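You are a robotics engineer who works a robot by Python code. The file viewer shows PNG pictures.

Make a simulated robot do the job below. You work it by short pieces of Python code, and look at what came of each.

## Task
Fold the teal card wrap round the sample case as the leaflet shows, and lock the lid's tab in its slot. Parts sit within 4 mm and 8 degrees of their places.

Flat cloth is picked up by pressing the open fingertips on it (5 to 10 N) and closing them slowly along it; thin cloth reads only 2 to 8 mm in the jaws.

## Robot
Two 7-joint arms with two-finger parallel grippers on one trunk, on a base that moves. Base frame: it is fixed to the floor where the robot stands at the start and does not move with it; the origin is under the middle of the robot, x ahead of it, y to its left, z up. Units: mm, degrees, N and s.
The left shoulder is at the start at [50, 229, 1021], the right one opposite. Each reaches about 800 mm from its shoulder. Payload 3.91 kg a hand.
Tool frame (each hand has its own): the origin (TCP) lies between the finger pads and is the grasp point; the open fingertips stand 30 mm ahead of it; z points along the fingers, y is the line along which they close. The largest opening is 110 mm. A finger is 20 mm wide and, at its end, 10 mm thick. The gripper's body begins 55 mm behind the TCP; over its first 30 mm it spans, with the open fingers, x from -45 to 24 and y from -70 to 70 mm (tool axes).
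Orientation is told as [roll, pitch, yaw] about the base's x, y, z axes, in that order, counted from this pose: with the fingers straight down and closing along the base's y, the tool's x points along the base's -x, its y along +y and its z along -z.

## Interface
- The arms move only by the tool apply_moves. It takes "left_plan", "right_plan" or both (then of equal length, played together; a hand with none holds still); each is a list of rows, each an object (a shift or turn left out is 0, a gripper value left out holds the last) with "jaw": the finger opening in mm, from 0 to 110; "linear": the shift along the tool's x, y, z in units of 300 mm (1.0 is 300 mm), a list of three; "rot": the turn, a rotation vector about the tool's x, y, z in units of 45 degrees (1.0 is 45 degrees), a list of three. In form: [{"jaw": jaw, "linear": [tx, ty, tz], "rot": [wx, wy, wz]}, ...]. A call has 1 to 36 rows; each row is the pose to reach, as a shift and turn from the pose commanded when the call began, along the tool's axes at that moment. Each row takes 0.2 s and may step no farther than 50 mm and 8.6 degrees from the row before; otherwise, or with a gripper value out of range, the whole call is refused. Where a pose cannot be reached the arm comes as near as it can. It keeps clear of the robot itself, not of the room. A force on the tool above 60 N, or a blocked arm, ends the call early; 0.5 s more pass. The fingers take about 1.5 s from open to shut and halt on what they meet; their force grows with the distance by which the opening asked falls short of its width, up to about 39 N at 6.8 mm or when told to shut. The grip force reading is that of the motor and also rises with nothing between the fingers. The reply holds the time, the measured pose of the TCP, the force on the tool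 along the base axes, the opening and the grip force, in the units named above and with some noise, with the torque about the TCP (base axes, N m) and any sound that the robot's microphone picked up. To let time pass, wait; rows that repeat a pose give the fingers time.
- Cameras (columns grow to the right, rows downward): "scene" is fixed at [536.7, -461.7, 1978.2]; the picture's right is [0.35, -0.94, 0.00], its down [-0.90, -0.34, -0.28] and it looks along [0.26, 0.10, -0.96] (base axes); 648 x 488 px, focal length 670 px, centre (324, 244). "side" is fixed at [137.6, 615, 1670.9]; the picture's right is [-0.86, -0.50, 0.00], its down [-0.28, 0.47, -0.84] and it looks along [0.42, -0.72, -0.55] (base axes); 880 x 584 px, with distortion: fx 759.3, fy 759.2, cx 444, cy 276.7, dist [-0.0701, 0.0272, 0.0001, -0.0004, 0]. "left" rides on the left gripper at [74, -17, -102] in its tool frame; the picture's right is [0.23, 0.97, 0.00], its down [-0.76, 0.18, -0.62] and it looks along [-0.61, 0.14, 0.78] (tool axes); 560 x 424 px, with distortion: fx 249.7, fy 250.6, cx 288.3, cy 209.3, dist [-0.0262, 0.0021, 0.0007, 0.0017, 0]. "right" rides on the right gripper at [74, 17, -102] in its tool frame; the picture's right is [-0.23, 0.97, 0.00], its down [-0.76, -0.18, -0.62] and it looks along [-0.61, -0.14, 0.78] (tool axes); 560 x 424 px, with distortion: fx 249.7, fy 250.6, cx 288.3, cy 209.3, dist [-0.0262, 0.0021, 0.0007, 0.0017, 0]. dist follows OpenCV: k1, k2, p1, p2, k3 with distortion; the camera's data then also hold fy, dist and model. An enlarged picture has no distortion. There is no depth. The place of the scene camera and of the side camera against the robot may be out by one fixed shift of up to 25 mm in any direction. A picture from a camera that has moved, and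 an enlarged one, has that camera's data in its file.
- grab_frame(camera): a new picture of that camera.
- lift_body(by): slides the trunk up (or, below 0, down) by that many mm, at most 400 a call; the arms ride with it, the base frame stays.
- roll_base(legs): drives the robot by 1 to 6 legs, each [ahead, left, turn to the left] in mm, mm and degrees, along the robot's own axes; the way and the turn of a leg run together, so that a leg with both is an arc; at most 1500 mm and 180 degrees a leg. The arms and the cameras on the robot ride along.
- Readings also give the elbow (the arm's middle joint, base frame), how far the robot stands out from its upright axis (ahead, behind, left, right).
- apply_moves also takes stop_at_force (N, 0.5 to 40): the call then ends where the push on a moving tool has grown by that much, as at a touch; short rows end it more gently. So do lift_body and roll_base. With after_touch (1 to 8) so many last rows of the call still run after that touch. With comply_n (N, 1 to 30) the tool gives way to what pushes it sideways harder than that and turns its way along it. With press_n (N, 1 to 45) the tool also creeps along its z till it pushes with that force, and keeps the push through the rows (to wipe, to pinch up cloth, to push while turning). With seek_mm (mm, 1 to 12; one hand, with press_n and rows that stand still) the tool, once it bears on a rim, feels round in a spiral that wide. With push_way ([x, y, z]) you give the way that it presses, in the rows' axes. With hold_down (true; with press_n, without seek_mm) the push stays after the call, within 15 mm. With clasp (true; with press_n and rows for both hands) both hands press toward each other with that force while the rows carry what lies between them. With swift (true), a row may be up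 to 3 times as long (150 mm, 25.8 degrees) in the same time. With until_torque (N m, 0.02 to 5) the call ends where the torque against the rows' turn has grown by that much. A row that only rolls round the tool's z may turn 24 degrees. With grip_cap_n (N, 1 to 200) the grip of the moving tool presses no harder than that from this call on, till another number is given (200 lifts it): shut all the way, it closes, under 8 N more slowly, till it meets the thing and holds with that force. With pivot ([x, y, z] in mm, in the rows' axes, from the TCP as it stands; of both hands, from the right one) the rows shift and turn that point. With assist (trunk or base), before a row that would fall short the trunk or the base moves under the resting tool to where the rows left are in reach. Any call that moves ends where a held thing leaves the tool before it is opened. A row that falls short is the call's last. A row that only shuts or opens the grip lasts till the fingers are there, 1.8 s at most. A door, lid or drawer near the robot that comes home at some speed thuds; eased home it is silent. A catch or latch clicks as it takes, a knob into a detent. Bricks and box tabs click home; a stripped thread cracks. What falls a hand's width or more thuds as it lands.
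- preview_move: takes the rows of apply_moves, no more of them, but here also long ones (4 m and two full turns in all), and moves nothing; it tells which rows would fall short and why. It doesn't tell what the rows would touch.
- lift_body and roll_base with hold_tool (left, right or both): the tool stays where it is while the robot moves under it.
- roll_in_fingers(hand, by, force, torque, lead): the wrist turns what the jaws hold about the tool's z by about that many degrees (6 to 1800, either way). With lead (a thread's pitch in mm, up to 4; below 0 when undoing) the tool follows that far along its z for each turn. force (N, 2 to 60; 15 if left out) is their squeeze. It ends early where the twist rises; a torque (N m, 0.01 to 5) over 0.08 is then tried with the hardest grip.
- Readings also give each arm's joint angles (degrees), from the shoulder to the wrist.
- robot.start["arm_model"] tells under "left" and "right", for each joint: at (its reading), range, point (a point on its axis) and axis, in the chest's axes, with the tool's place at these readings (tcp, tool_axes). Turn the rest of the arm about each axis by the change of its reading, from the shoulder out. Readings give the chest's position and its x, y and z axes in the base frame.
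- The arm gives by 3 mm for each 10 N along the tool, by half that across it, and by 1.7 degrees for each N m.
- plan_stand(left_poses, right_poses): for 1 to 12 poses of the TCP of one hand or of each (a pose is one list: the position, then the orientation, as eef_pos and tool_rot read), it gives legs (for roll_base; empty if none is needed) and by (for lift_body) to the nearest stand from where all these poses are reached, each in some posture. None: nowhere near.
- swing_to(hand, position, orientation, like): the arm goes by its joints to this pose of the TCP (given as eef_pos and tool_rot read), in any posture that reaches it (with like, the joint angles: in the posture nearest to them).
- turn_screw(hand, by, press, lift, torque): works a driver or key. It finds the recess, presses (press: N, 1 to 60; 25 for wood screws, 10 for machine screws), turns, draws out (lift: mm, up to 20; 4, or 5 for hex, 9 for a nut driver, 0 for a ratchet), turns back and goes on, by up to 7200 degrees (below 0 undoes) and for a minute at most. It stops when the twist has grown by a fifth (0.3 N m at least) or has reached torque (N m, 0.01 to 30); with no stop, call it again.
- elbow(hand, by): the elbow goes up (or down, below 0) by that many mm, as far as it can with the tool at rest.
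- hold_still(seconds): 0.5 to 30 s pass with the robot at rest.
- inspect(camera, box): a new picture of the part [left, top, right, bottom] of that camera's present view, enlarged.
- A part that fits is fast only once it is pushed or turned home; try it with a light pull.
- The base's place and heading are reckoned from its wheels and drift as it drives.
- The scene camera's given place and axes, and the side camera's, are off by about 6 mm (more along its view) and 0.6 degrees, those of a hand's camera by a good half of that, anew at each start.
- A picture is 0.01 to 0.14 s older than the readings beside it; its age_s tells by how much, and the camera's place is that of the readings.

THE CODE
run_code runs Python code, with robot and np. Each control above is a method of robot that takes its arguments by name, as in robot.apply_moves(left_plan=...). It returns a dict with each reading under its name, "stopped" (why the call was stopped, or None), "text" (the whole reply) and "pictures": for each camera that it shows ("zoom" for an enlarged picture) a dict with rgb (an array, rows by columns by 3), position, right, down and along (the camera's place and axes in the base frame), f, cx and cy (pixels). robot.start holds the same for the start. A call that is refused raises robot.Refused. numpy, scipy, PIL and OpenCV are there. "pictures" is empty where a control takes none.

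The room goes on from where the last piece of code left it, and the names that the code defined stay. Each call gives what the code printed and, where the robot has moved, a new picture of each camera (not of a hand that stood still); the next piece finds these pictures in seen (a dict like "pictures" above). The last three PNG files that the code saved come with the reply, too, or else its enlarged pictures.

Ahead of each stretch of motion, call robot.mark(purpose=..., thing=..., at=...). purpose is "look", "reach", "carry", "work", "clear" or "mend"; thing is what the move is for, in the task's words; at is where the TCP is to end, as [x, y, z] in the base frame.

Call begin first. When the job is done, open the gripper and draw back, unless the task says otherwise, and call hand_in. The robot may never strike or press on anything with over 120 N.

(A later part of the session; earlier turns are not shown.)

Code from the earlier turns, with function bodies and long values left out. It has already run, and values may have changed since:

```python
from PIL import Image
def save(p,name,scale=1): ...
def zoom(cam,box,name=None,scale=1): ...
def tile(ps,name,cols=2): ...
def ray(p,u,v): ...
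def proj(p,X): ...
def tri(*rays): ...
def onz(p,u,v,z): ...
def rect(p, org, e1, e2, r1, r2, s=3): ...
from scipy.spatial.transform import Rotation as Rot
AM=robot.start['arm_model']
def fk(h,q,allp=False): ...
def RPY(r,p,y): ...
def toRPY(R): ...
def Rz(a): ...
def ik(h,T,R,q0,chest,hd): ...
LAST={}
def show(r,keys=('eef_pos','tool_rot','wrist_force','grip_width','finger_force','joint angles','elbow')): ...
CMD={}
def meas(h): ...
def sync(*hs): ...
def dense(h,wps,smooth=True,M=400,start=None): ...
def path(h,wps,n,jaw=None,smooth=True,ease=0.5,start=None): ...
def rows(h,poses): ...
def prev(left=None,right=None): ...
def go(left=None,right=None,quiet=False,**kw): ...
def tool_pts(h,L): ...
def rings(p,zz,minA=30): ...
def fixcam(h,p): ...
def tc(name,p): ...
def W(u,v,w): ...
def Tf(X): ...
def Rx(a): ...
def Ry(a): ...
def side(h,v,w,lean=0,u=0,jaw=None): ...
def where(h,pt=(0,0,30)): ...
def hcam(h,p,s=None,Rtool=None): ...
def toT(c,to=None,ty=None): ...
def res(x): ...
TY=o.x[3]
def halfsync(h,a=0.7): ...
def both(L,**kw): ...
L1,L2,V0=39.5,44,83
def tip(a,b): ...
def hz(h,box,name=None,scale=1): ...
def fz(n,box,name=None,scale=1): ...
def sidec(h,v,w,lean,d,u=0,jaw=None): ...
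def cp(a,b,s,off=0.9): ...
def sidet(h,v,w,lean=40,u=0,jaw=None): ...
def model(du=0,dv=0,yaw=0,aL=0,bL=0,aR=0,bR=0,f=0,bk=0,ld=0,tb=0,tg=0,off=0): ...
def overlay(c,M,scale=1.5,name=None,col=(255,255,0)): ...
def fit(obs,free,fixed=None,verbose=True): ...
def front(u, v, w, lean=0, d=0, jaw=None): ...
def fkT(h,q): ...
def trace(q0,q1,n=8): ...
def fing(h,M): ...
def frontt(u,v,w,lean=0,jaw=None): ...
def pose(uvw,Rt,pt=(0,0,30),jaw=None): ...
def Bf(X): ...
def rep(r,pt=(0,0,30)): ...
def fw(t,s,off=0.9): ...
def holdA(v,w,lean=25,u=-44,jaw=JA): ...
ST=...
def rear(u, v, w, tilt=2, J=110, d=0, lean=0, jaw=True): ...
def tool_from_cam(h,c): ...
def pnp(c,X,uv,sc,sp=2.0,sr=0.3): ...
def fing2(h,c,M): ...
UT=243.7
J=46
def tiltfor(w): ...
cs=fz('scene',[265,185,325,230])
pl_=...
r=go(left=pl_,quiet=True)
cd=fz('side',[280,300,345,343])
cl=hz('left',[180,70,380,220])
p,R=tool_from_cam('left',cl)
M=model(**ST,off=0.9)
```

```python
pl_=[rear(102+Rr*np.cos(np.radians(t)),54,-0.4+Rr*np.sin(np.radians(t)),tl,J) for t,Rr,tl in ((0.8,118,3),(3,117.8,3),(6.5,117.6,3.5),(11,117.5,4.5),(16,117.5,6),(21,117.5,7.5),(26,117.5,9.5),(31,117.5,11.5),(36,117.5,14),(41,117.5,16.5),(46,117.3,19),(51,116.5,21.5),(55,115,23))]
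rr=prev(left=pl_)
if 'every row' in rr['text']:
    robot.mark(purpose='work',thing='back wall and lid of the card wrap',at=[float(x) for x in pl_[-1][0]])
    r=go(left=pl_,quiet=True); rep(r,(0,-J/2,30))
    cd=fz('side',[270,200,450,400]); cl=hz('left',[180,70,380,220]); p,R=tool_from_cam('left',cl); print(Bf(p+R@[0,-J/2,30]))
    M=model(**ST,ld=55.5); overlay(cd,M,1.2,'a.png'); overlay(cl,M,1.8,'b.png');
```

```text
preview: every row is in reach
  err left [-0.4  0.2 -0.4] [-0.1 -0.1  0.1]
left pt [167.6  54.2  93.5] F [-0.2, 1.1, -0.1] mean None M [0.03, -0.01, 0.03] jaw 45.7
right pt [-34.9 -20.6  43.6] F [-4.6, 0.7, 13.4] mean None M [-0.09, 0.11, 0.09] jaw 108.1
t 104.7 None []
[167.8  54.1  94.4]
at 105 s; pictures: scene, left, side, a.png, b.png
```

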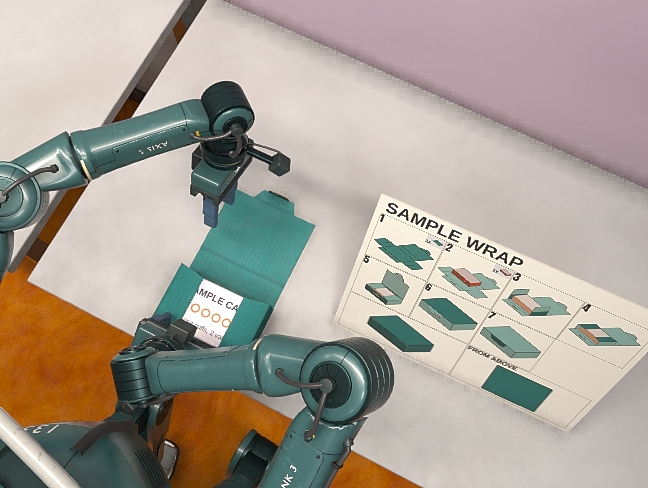

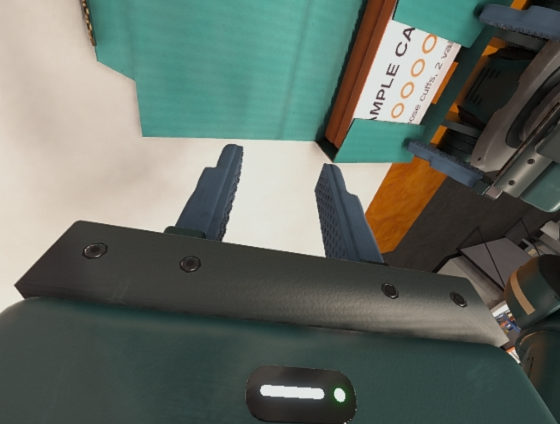

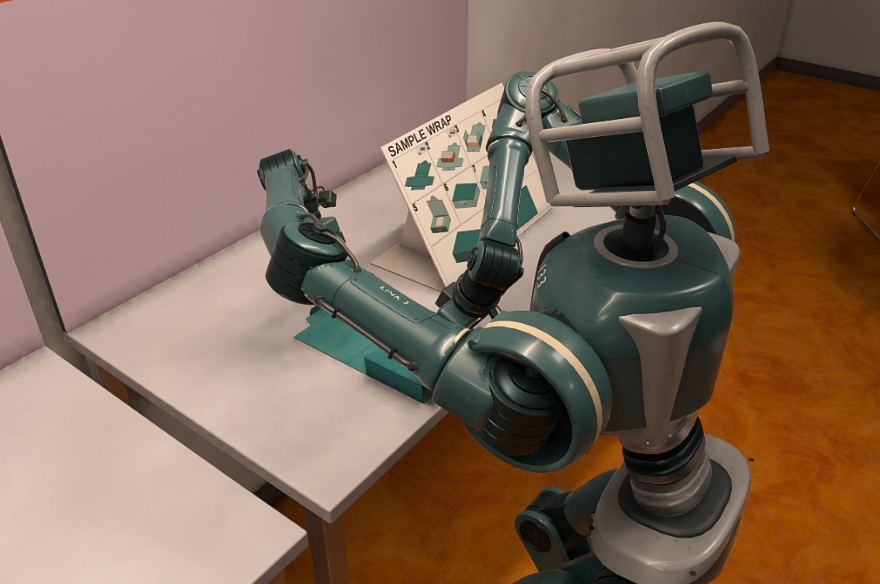

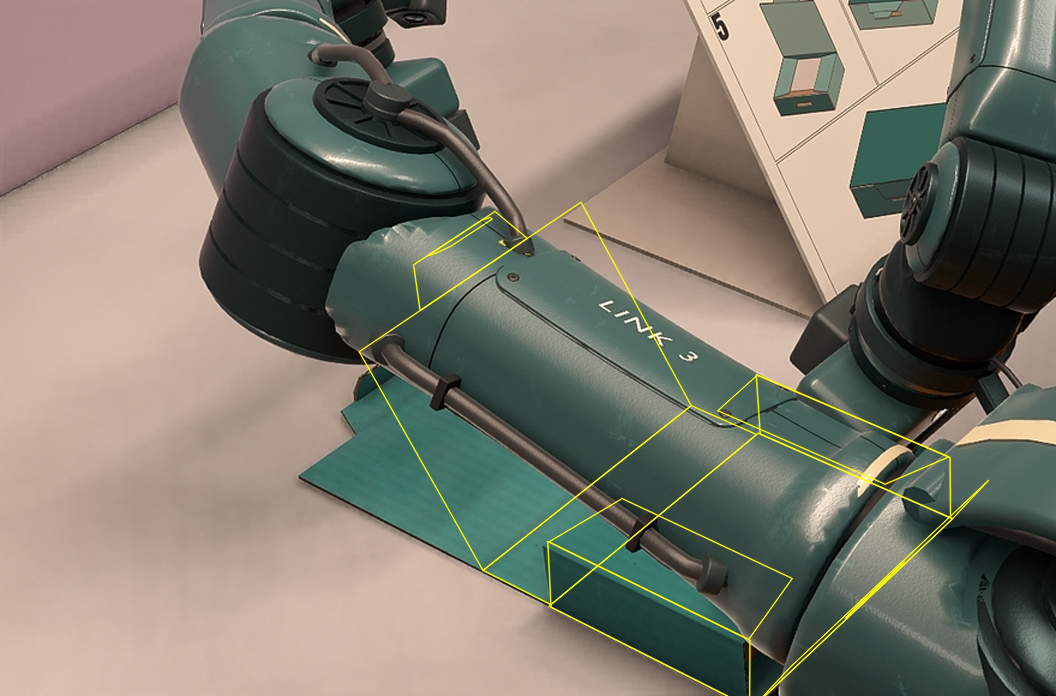

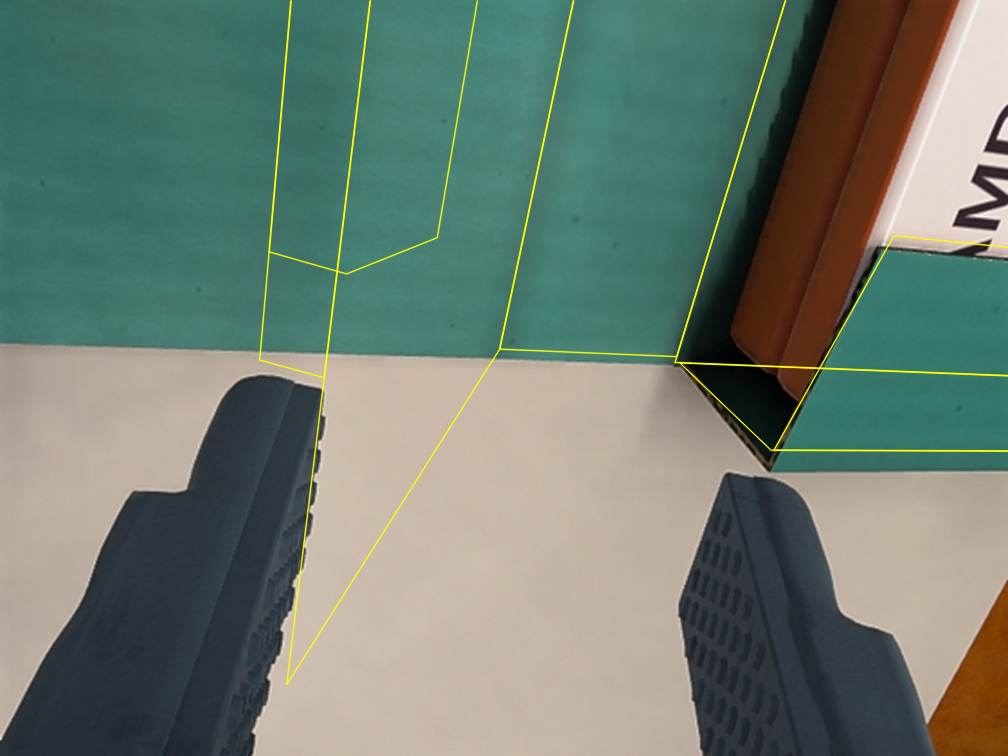

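```python
cs=fz('scene',[225,180,325,255]); overlay(cs,model(**ST,off=0.9),1.3,'c.png')
RG0=Rx(-35)@RPY(0,0,90)
def gpose(u,w,rot=0,jaw=None,v=6): return pose((u,v,w),Ry(-rot)@RG0,(-10,0,30),jaw)
pl_=path('left',[gpose(238,32,0,v=14)[:2],gpose(243.5,5,2)[:2]],12,jaw=22)
def chainpt(bk,ld,s):
    a,c=np.radians(bk),np.radians(bk+ld); return 59.5+42.5*np.cos(a)+s*np.cos(c),0.8+42.5*np.sin(a)+s*np.sin(c)
def carry(bk,ld,rot):
    u,w=chainpt(bk,ld,141.7); t=np.radians(90+rot); return gpose(u+4.2*np.cos(t),w+4.2*np.sin(t),rot)
pc=[carry(*a) for a in ((0.5,1.5,4),(2,5,8),(5,9,13),(9,14,18),(15,18,23),(22,21,28),(30,23,32),(38,24,36),(46,25,40),(53,25,44),(57,25,46))]
rr=prev(left=pl_+pc)
if 'every row' in rr['text']:
    robot.mark(purpose='mend',thing="tongue of the lid's tab",at=[float(x) for x in pl_[-1][0]])
    r=go(left=pl_,quiet=True); rep(r,(-10,0,30))
    cl=hz('left',[180,70,380,220]); p,R=tool_from_cam('left',cl); print(Bf(p+R@[-10,0,30])); cs=fz('scene',[245,170,325,230])
    M=model(**ST); overlay(cs,M,1.5,'a.png'); overlay(cl,M,1.8,'b.png');
```

```text
preview: every row is in reach
  err left [ 1.  -0.7 -0.1] [-0.1  0.2 -0.2]
left pt [244.4   5.3   5. ] F [0.8, -0.6, -0.1] mean None M [0.0, -0.03, 0.02] jaw 21.9
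right pt [-25.2   2.3  47.7] F [-2.7, 1.0, 12.9] mean None M [-0.1, 0.08, 0.08] jaw 108.1
t 107.4 None []
[243.6   5.4   5.2]
at 107 s; pictures: scene, left, side, c.png, a.png, b.png
```

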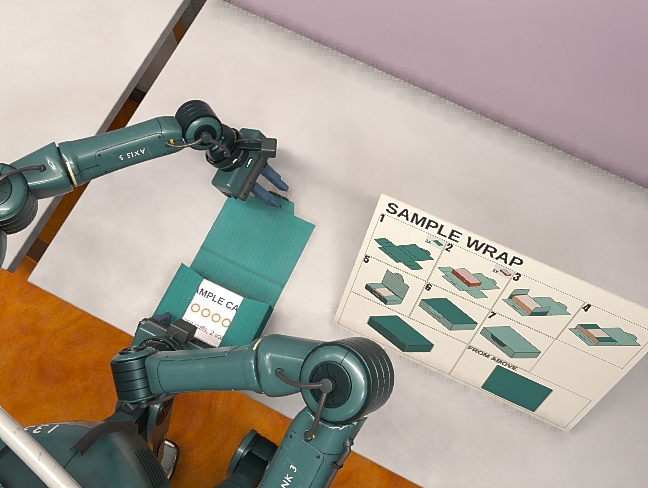

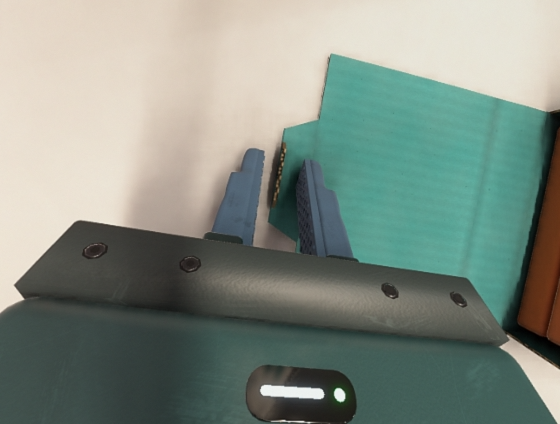

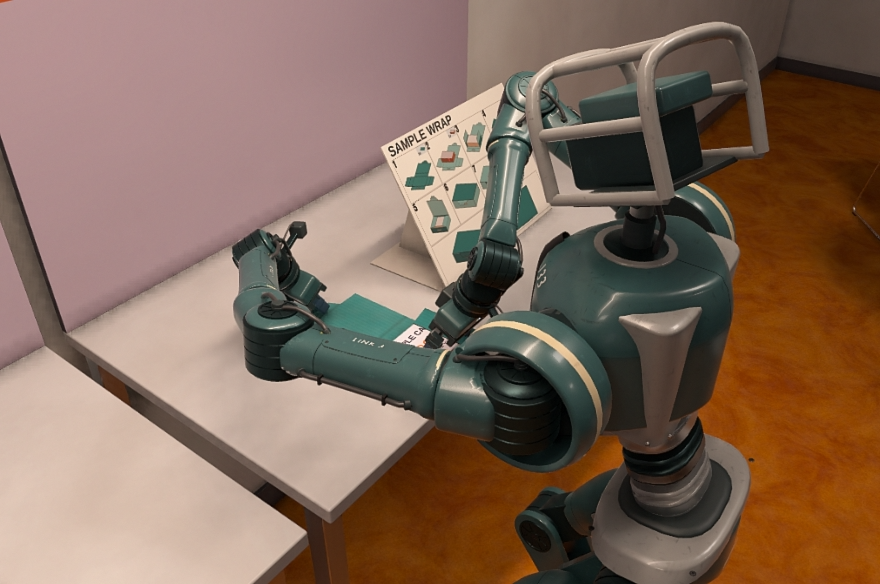

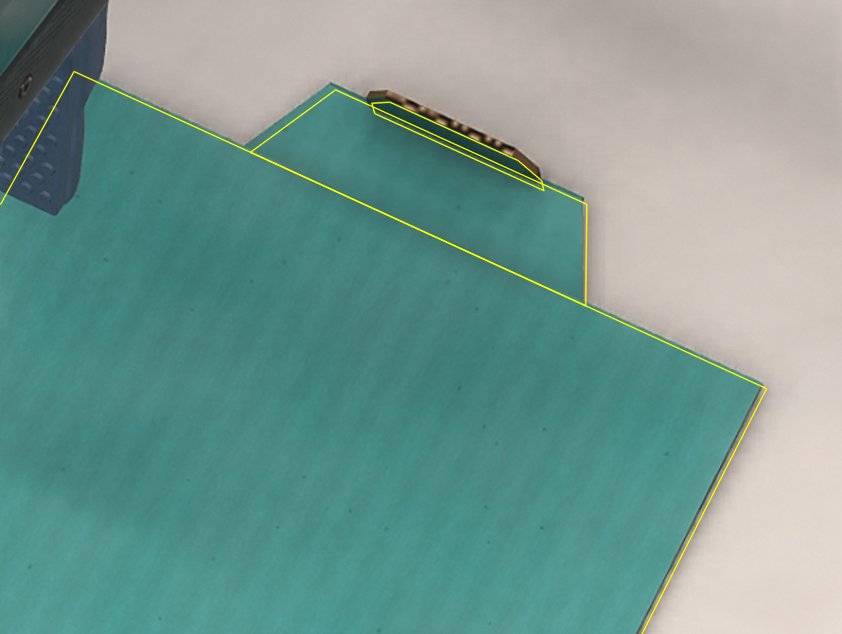

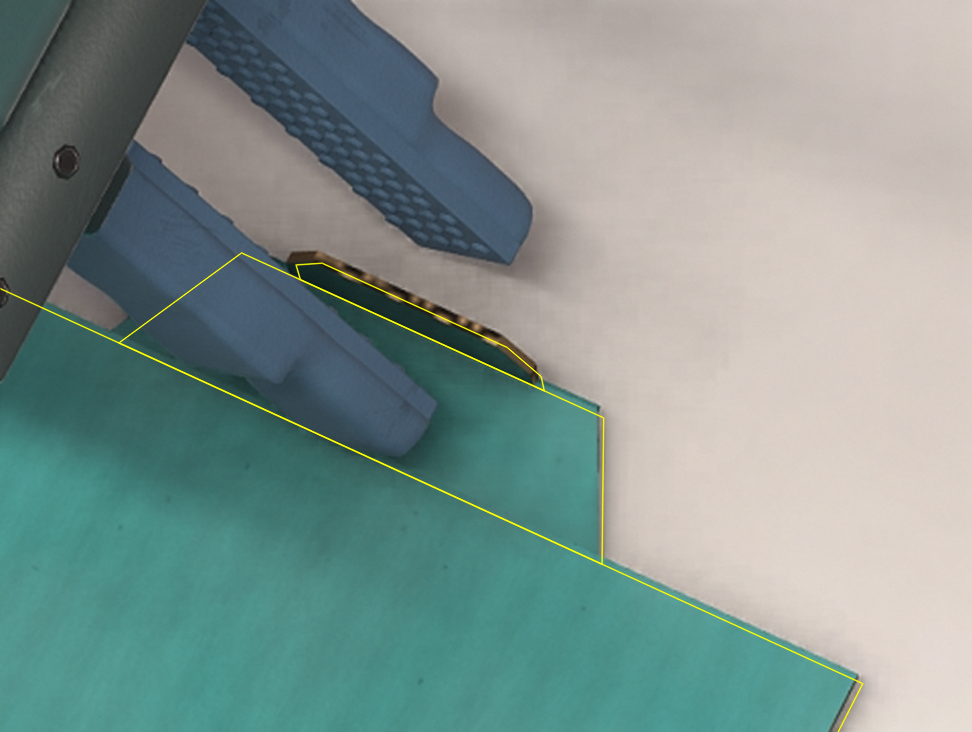

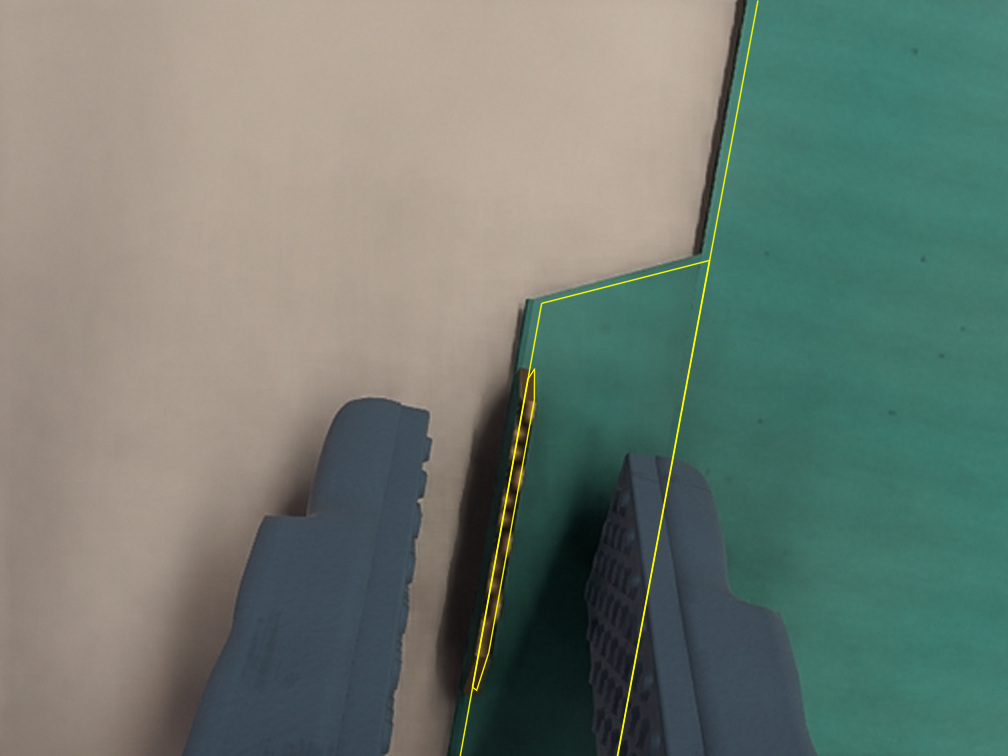

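```python
for p in pc: print(np.round(Bf(Tf(p[0]+p[1]@np.array([-10,0,30]))),1),np.round(toRPY(Rz(-TY-ST['yaw'])@p[1]),1),p[2])
print(RG0)
ims=[]
for n in ['scene','side','left','right']:
    r=robot.grab_frame(camera=n); ims.append(np.asarray(r['pictures'][n]['rgb']).astype(np.uint8))
Image.fromarray(ims[0]).save('a_scene.png');Image.fromarray(ims[1]).save('a_side.png');Image.fromarray(np.hstack(ims[2:])).save('a_hands.png')
```

```text
[243.3   6.   10.3] [-4.9 34.9 87.2] None
[242.    6.   23.7] [-9.7 34.6 84.4] None
[238.4   6.   42.9] [-15.7  34.   81. ] None
[230.6   6.   66.8] [-21.6  33.1  77.8] None
[217.8   6.   92.8] [-27.4  31.9  74.7] None
[200.6   6.  117.1] [-33.   30.4  71.8] None
[179.4   6.  138.8] [-37.3  29.1  69.6] None
[157.    6.  155.5] [-41.6  27.6  67.6] None
[132.5   6.  168.6] [-45.7  26.1  65.8] None
[111.6   6.  176.4] [-49.7  24.4  64.1] None
[ 99.3   6.  179.7] [-51.7  23.5  63.3] None
[[-0.  -1.   0. ]
 [-0.8  0.  -0.6]
 [ 0.6 -0.  -0.8]]
at 107 s; pictures: a_scene.png, a_side.png, a_hands.png
```

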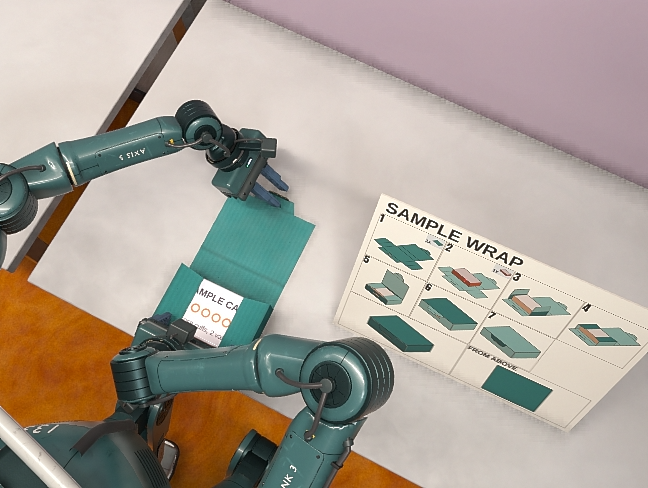

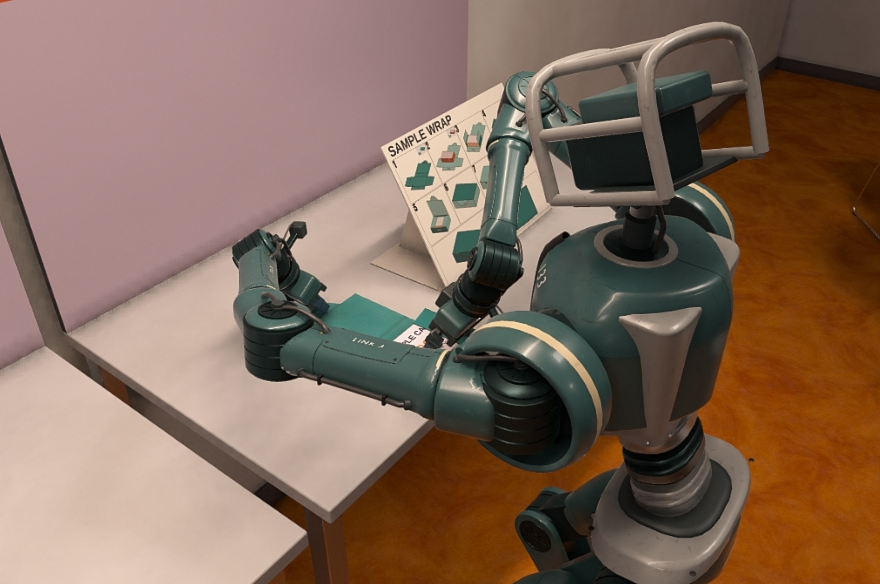

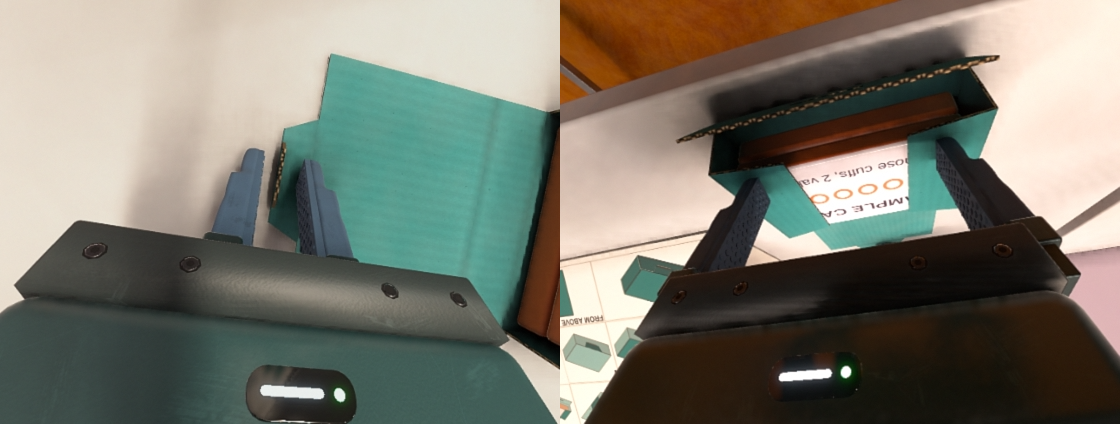

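```python
robot.mark(purpose="work",thing="back wall and lid of the card wrap",at=[float(x) for x in pc[-1][0]])
p0=CMD['left']
r=go(left=[(p0[0],p0[1],0)],quiet=True,grip_cap_n=15); rep(r,(-10,0,30))
print(r['left_finger_force'])
if r['left_grip_width']<5:
    r=go(left=pc[:5],quiet=True); rep(r,(-10,0,30))
```

```text
err left [ 1.4 -0.5 -0.6] [-0.2 -0.4  0. ]
left pt [245.1   5.5   4.5] F [3.2, -0.5, 0.6] mean [0.5, -0.22, -0.05] M [0.03, -0.12, 0.05] jaw 0.9
right pt [-25.1   2.3  47.7] F [-4.2, 0.5, 14.3] mean [-3.65, 0.68, 13.85] M [-0.06, 0.07, 0.03] jaw 108.1
t 109.0 None []
24.6
  err left [ 0.7  0.4 -0.9] [-0.2 -0.4  0.1]
left pt [218.6   6.4  92. ] F [4.0, -0.8, 0.8] mean None M [0.11, -0.17, 0.09] jaw 0.9
right pt [-25.1   2.3  47.7] F [-4.9, 0.8, 13.5] mean None M [-0.09, 0.07, 0.06] jaw 108.1
t 110.5 None []
at 110 s; pictures: scene, left, side
```

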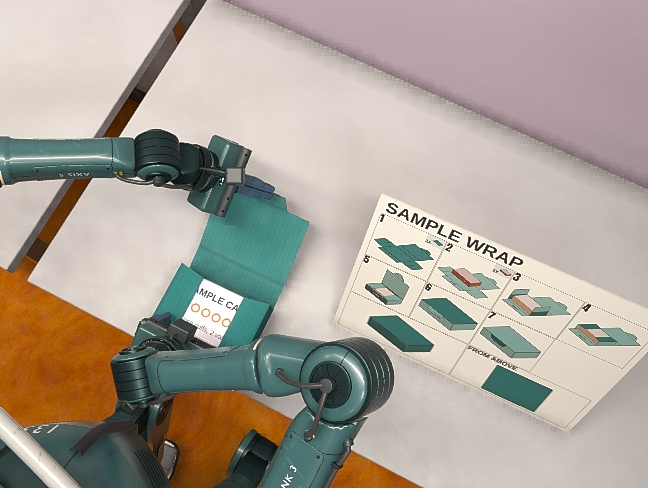

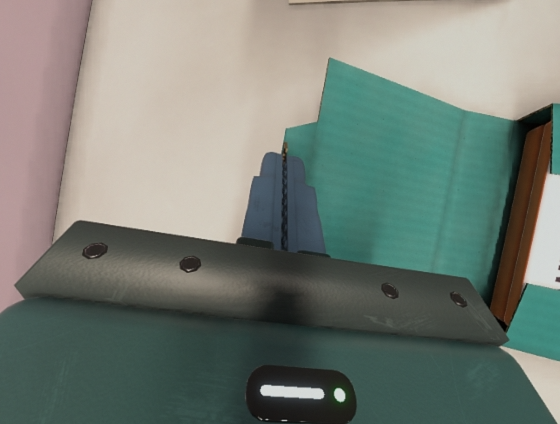

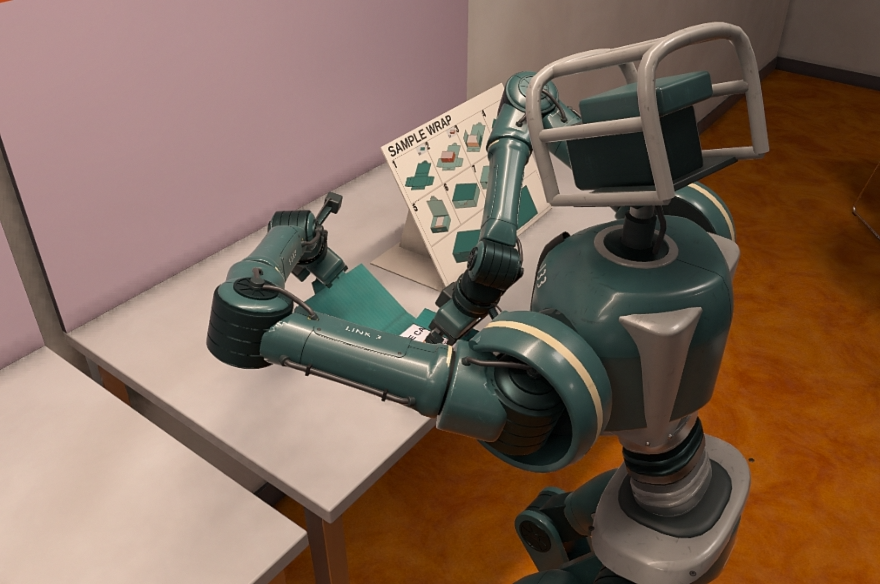

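```python
r=go(left=pc[5:],quiet=True); rep(r,(-10,0,30))
```

```text
err left [2.  1.7 0. ] [-0.1 -0.3  0.2]
left pt [101.4   7.9 179.8] F [1.3, -2.7, 0.0] mean None M [0.03, -0.02, 0.13] jaw 0.9
right pt [-24.3   2.2  47.8] F [-2.6, 1.1, 14.2] mean None M [-0.17, 0.02, 0.18] jaw 108.0
t 112.1 None []
at 112 s; pictures: scene, left, side
```

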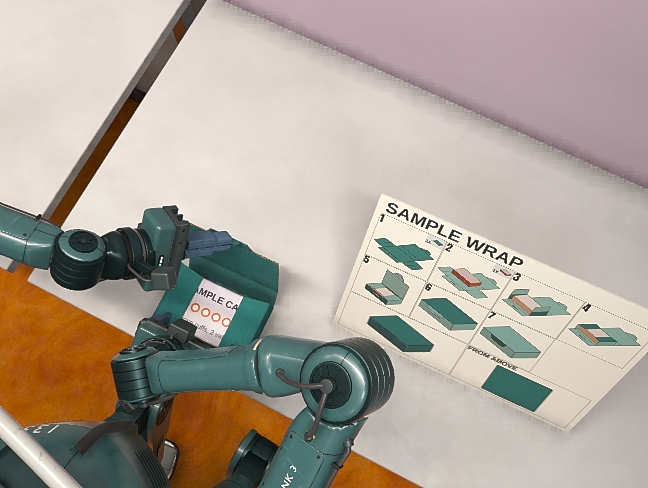

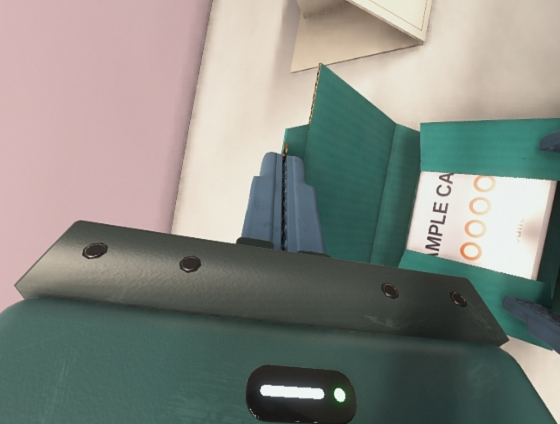

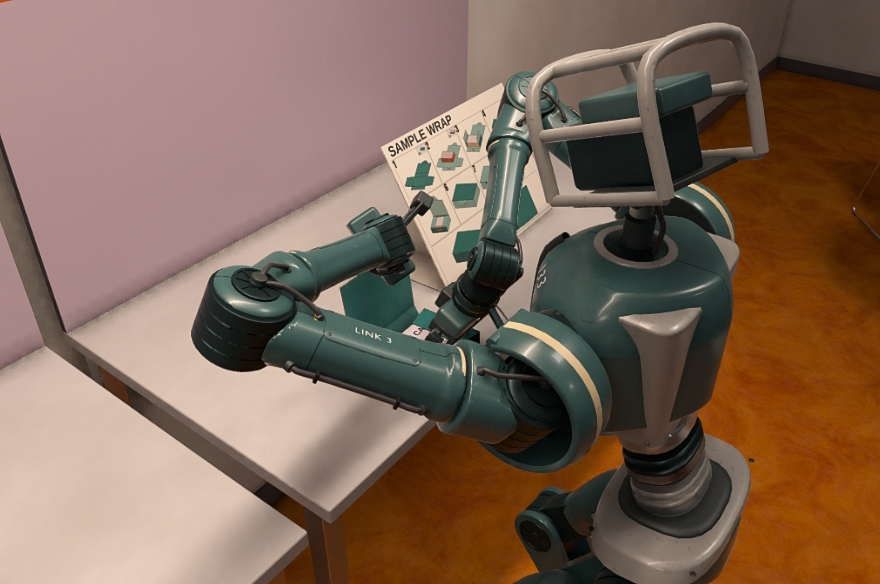

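```python
cl=hz('left',[260,40,560,340]); cs=fz('scene',[150,200,310,360]); cr=hz('right',[100,0,480,290])
M=model(**{**ST,'tg':54},bk=57,ld=25)
overlay(cl,M,1.5,'o1.png');overlay(cs,M,1.5,'o2.png');overlay(cr,M,1.5,'o3.png')
print(cl['rgb'].shape,cs['rgb'].shape,cr['rgb'].shape)
```

```text
(420, 560, 3) (488, 648, 3) (420, 560, 3)
at 112 s; pictures: o1.png, o2.png, o3.png
```

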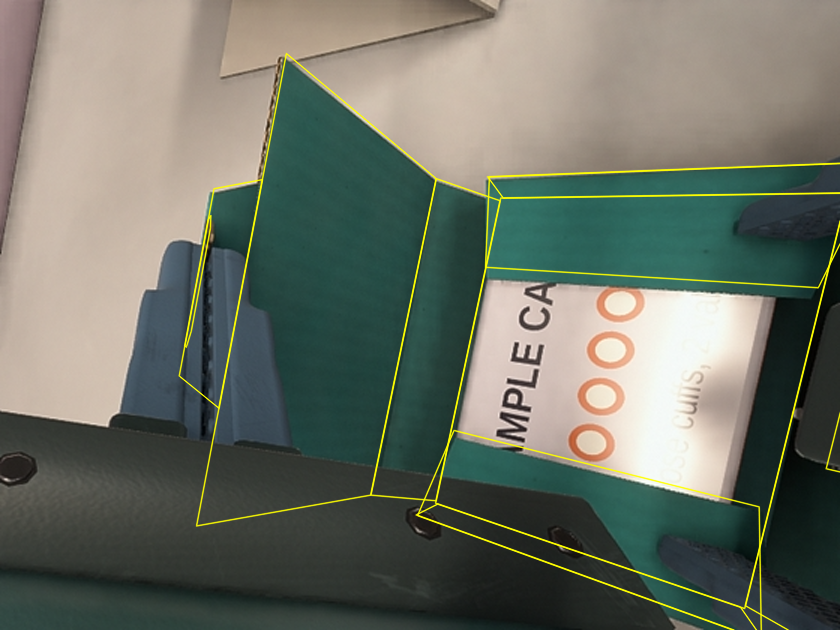

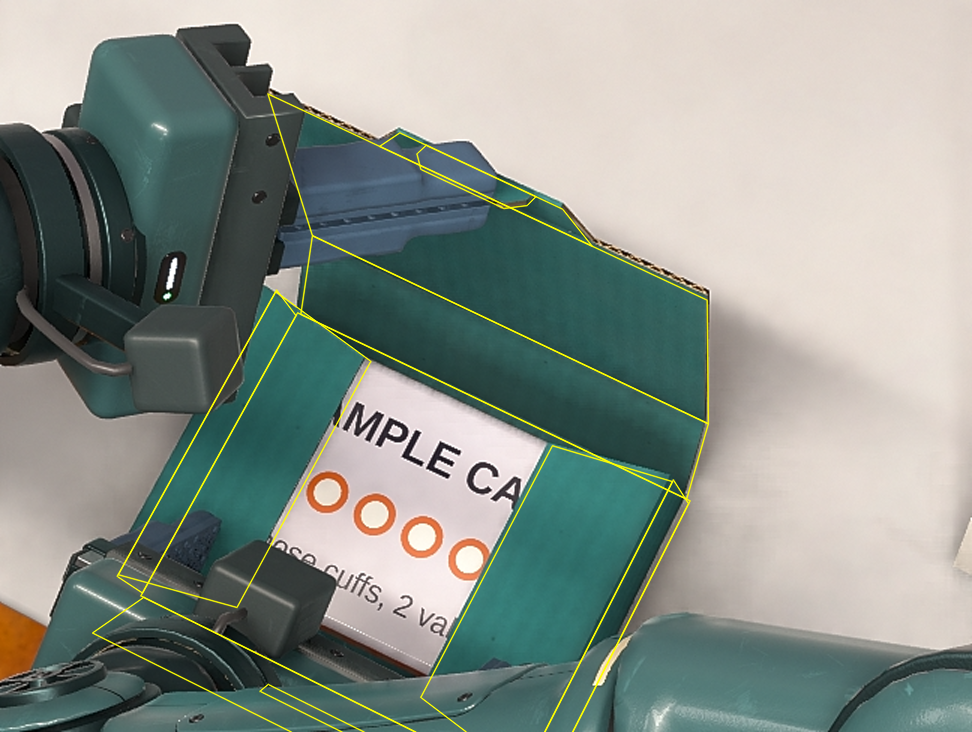

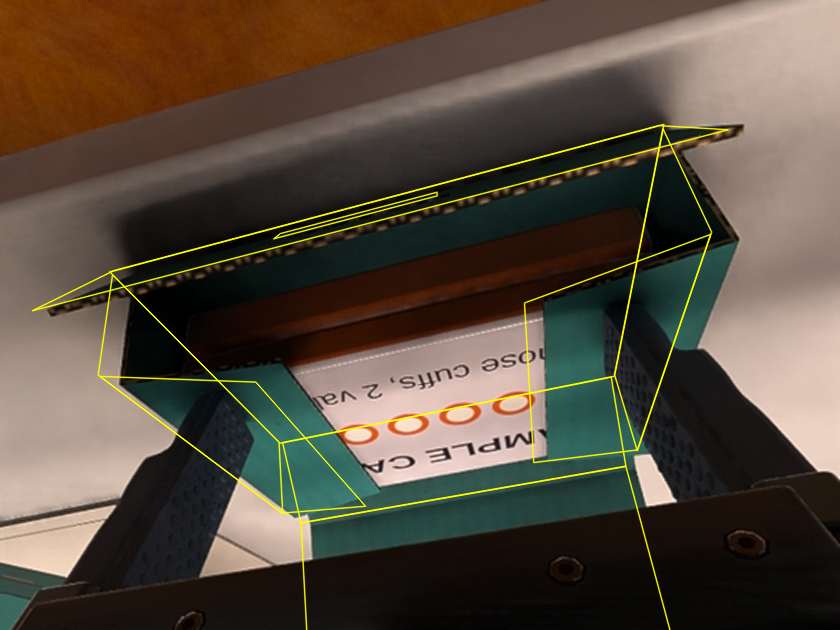

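```python
obs=[(cr,1.5,'front',1,(742,130)),(cr,1.5,'front',2,(50,312)),(cr,1.5,'wallL',2,(738,238)),(cr,1.5,'wallR',2,(120,384)),
(cl,1.5,'lid',2,(283,57)),(cl,1.5,'lid',3,(436,181)),(cl,1.5,'wallR',1,(488,177)),
(cs,1.5,'lid',2,(709,292)),(cs,1.5,'lid',3,(707,422)),(cs,1.5,'wallL',1,(263,290)),(cs,1.5,'wallR',1,(675,476)),
(cr,1.5,'flapL',2,(543,304)),(cr,1.5,'flapR',2,(286,364)),(cs,1.5,'flapR',1,(548,442)),(cs,1.5,'flapL',1,(371,361)),(cl,1.5,'flapR',1,(499,280)),(cl,1.5,'flapR',2,(811,298))]
S2=fit(obs,dict(du=-30,dv=0,yaw=0,aL=90,aR=94,f=59,bk=57,ld=25,bL=88,bR=85),dict(tb=0,tg=54))
print(toRPY(Rz(-TY)@meas('right')[1]),toRPY(Rz(-TY)@CMD['right'][1]))
```

```text
{'du': -30.2, 'dv': 1.3, 'yaw': 0.4, 'aL': 88.7, 'aR': 95.2, 'f': 60.6, 'bk': 55.9, 'ld': 25.1, 'bL': 91.0, 'bR': 83.3} res [ 0.1  1.4 -1.5 -0.7 -1.7 -1.3 -3.2 -3.6 -0.6  0.7 -0.2  0.2 -0.   2.2 -0.5  0.5 -0.5  0.1  2.9 -2.7 -2.8  0.9 -0.3 -1.1 -4.3 -0.8 -0.3  1.3 -2.4 -2.  -5.7
 -1.5 -0.7  1.8]
[ -0.1 -24.8   0.3] [  0.  -25.   -0.2]
at 112 s; pictures: none, as the robot has not moved
```

```python
print('trailing',Bf(where('right',(10,0,30))),'cmd',Bf(Tf(CMD['right'][0]+CMD['right'][1]@np.array([10,0,30]))))
print(LAST['right_joint angles'],LAST['left_joint angles'],Tf(LAST['right_elbow']),Tf(LAST['left_elbow']))
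c0=Bf(Tf(CMD['right'][0]+CMD['right'][1]@np.array([10,0,30])))
pr=[frontt(c0[0],c0[1],c0[2],l) for l in (28,31,34,37,40,43,46)]
prev(right=pr)
print(AM['right']['range'])
print([np.round(x) for x in fkT('right',LAST['right_joint angles'])[2]], fkT('right',LAST['right_joint angles'])[0],where('right',(0,0,0)))
```

```text
trailing [-42.5   2.4  39.4] cmd [-41.7  -0.3  36.8]
[116.6, 6.0, -108.9, 130.1, -100.8, 74.6, -54.7] [123.2, 39.7, -112.1, 129.8, -124.1, 40.0, 10.1] [ -52.5 -246.3  382.5] [-125.7  408.8  380.3]
preview: right hand would fall short: row 7 (row 7: the arm would meet the robot's body; short by 2.0 mm and 4.0 degrees; the last pose is in reach with the trunk moved by 150.0 mm; with assist the robot looks for a place from which the rows are in reach)
[[-66.0, 170.0], [-23.0, 147.0], [-147.0, 147.0], [2.0, 144.0], [-164.0, 164.0], [-115.0, 115.0], [-172.0, 172.0]]
[array([-332., -171.,  253.]), array([-331., -235.,  253.]), array([-248., -243.,  294.]), array([ -50., -244.,  386.]), array([ -73., -159.,  344.]), array([-156.,    1.,  248.]), array([-133.,    1.,  198.])] [-76.1   1.7  74.9] [-76.6   0.6  70.8]
at 112 s; pictures: scene, side
```

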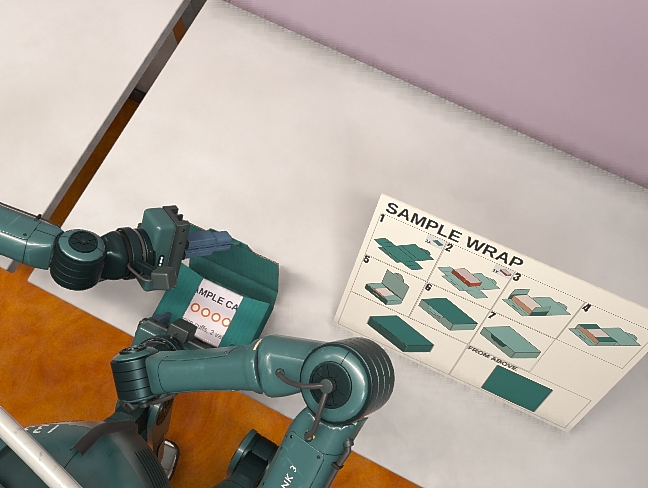

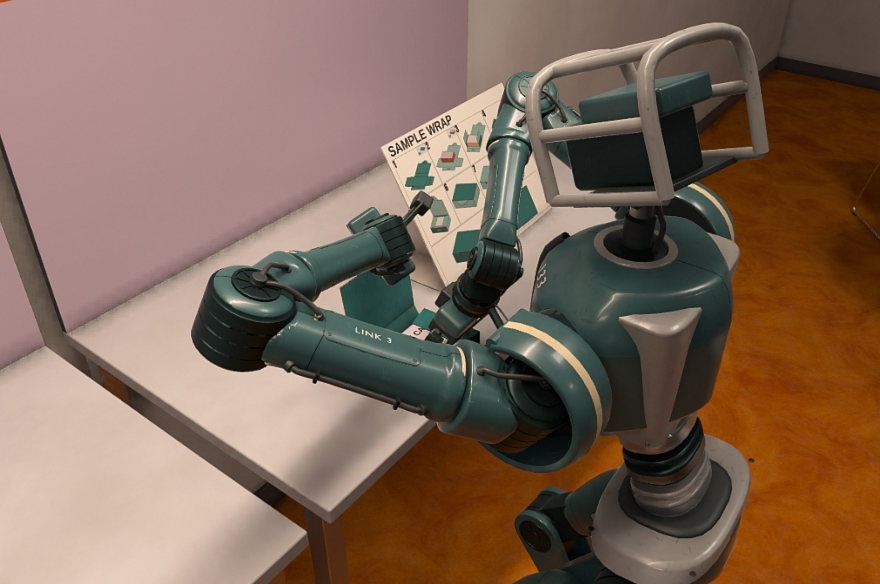

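```python
JL=40
def near(u,v,w,tilt=25,lean=0,pad=False,J=None,jaw=None):
    # left hand leaning away from robot; point = near finger's tip, outer edge (or pad edge)
    J=JL if J is None else J
    return pose((u,v,w),Ry(tilt)@Rx(-lean)@RPY(0,0,90),(0,J/2+(0 if pad else 10),30),jaw)
p0=CMD['left']
print('near edge now',Bf(Tf(p0[0]+p0[1]@np.array([0,30,30]))))
wl=[near(92,6,186,-34,30),near(150,3,203,-5,17),near(218,0,165,25,5)]
pl=[(p0[0],p0[1],JL)]+path('left',wl,13,ease=0.35)
r0=CMD['right']
pr=[(r0[0],r0[1],None)]+[frontt(c0[0],c0[1]+0.1*k,c0[2],25+16*(0.5-0.5*np.cos(np.pi*k/13))) for k in range(1,14)]
def steps(P,h):
    a=[CMD[h]]+list(P); return np.round([(np.linalg.norm(a[i+1][0]-a[i][0]),np.degrees(Rot.from_matrix(a[i+1][1]@a[i][1].T).magnitude())) for i in range(len(P))],1).T
print(steps(pl,'left'))
for p in pl: print(np.round(Bf(Tf(p[0]+p[1]@np.array([0,30,30])))),np.round(Bf(Tf(p[0]+p[1]@np.array([0,-30,30])))))
def nn(bk,ld,s,v=-12,tilt=25,lean=0):
    u,w=cp(bk,ld,s); return near(u,v,w,tilt,lean)
print(V0,L1,cp(90,90,46))
prev(left=pl,right=pr)
```

```text
near edge now [ 74.4  -2.2 162.1]
[[ 0.  12.6 13.8 12.9 14.3 16.3 17.4 17.8 17.2 18.  19.  19.  17.8 15.6]
 [ 0.   4.2  5.   5.7  6.3  6.7  7.   7.1  6.9  6.7  6.3  5.7  5.   4.2]]
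[ 74.  -2. 162.] [116.  -2. 205.]
[ 80.   1. 172.] [124.   1. 212.]
[ 86.   4. 182.] [134.   4. 218.]
[ 95.   7. 187.] [146.   7. 219.]
[105.   8. 191.] [159.   7. 218.]
[118.   7. 195.] [174.   6. 216.]
[131.   5. 199.] [189.   4. 213.]
[145.   3. 202.] [204.   3. 210.]
[158.   3. 203.] [218.   2. 204.]
[172.   2. 200.] [232.   2. 194.]
[185.   2. 192.] [244.   1. 181.]
[197.   1. 183.] [255.   0. 166.]
[208.   1. 174.] [264.   0. 152.]
[218.  -0. 165.] [272.  -0. 140.]
83 39.5 (np.float64(37.0), np.float64(41.2))
preview: left hand would fall short: row 12, 13, 14 (row 12: the arm is stretched; short by 18.0 mm and 5.0 degrees; no clear posture reaches the last pose from here; it does with the base 200.0 mm ahead and 0.0 to the left; with assist the robot looks for a place from which the rows are in reach)
at 112 s; pictures: scene, side
```

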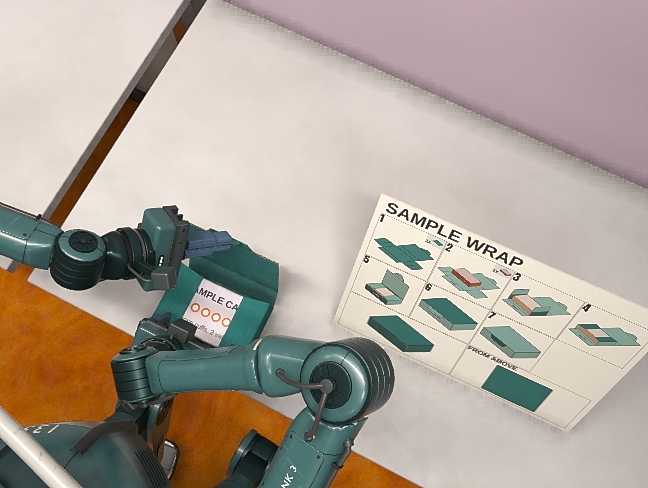

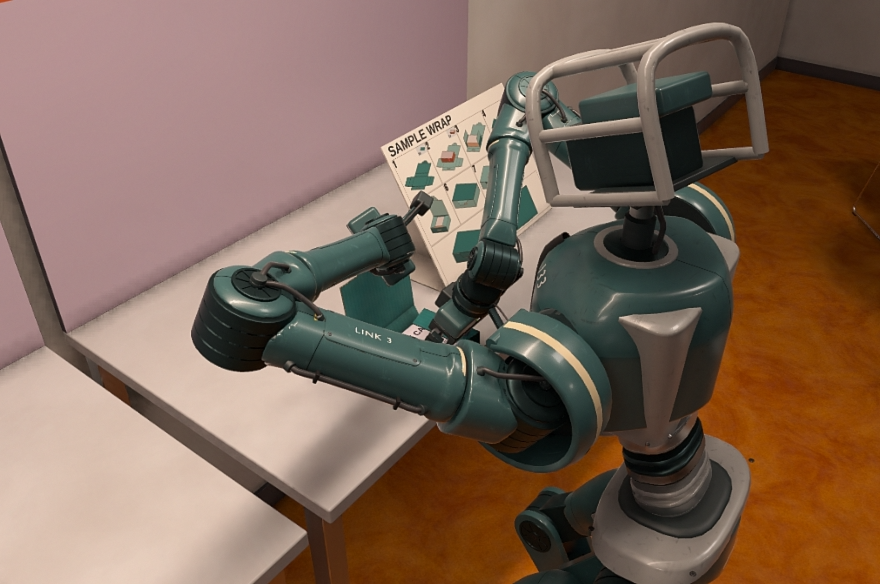

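```python
def lp(bk,ld,s,off=0.9):
    u,w=chainpt(bk,ld,s); c=np.radians(bk+ld); return u+off*np.sin(c),w-off*np.cos(c)
def nn(bk,ld,s,v=-12,tilt=20,lean=0,**k):
    u,w=lp(bk,ld,s); return near(u,v,w,tilt,lean,**k)
wl=[near(92,6,188,-37,33),near(150,3,201,-15,31),near(215,0,162,5,29)]
pl=[(p0[0],p0[1],JL)]+path('left',wl,9,ease=0.35)
pr=[(r0[0],r0[1],None)]+[frontt(c0[0],c0[1]+0.1*k,c0[2],25+16*(0.5-0.5*np.cos(np.pi*k/9))) for k in range(1,10)]
print(steps(pl,'left'))
later=[near(218,-3,80,8,28),nn(55,15,105,-8,14,18),nn(75,20,88,-10,18,8),nn(90,20,65),nn(90.5,32,46),nn(90.5,62,46),near(22.8,-12,44.2,20,0,pad=True)]
r=prev(left=pl+later,right=pr+[pr[-1]]*len(later))
if 'short' not in r['text']:
    robot.mark(purpose="reach",thing="back of the wrap's lid",at=[float(x) for x in pl[-1][0]])
    r=go(left=pl,right=pr,quiet=True); rep(r,(10,0,30))
```

```text
[[ 0.  19.2 18.4 19.7 23.2 24.  23.5 24.9 24.6 21. ]
 [ 0.   4.4  5.5  6.4  6.9  7.1  6.4  5.7  5.   4. ]]
preview: every row is in reach
  err left [ 1.3  0.8 -1.5] [-0.1  0.4 -0. ]
  err right [-0.2  2.2  1.9] [-0.1 -0.1 -0.3]
left pt [246.4  -7.9 162.8] F [0.2, 0.3, 0.2] mean None M [0.01, 0.0, 0.0] jaw 39.7
right pt [-42.1   2.7  38.8] F [-1.5, -0.3, 13.9] mean None M [-0.17, -0.19, -0.28] jaw 108.1
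t 115.4 None []
at 115 s; pictures: scene, right, left, side
```

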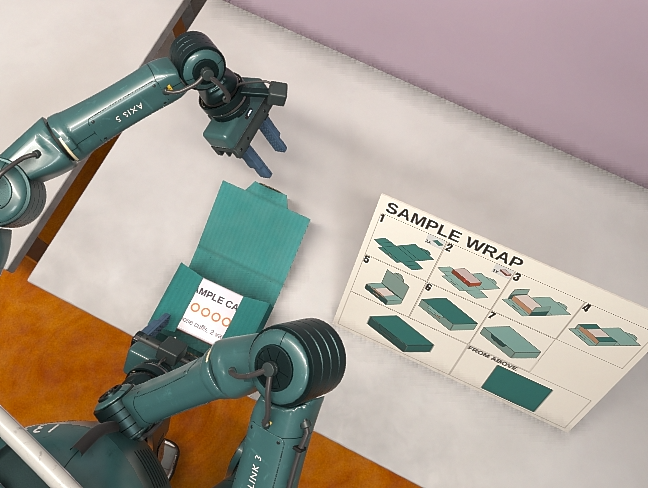

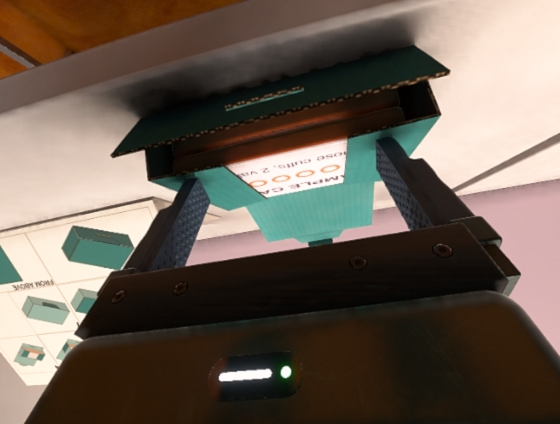

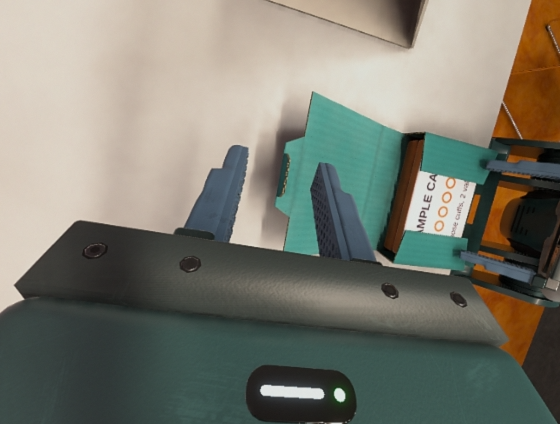

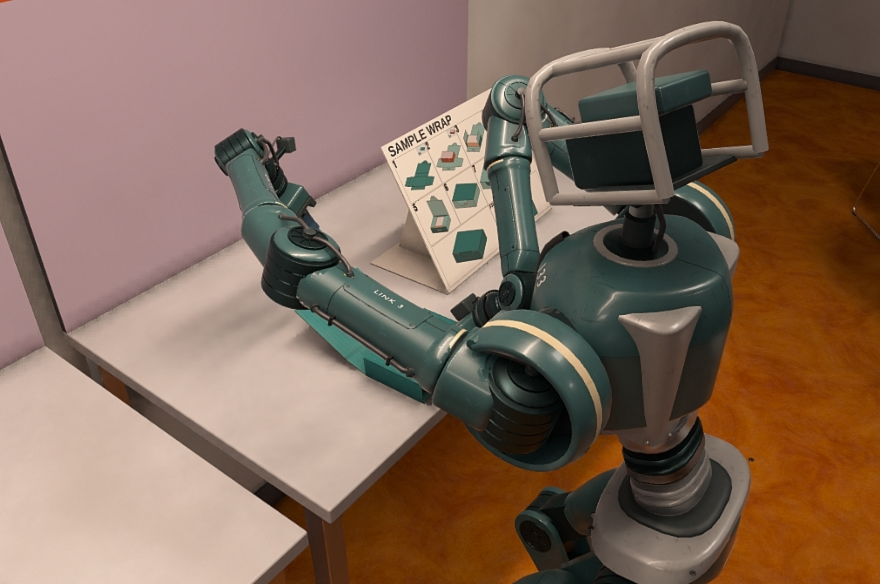

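```python
cl=hz('left',[260,80,540,290]); cl2=hz('left',[255,125,355,225]); cs=fz('scene',[150,170,330,360]); cr=hz('right',[100,20,460,260]); cd=fz('side',[285,290,465,420])
M=model(**{**S2,'tg':92,'bk':21,'ld':12})
overlay(cl,M,2,'o1.png');overlay(cs,M,2,'o2.png')
tile([overlay(cr,M,1.5),overlay(cl2,M,1.5),overlay(cd,M,1)],'o3.png')
```

```text
at 115 s; pictures: o1.png, o2.png, o3.png
```

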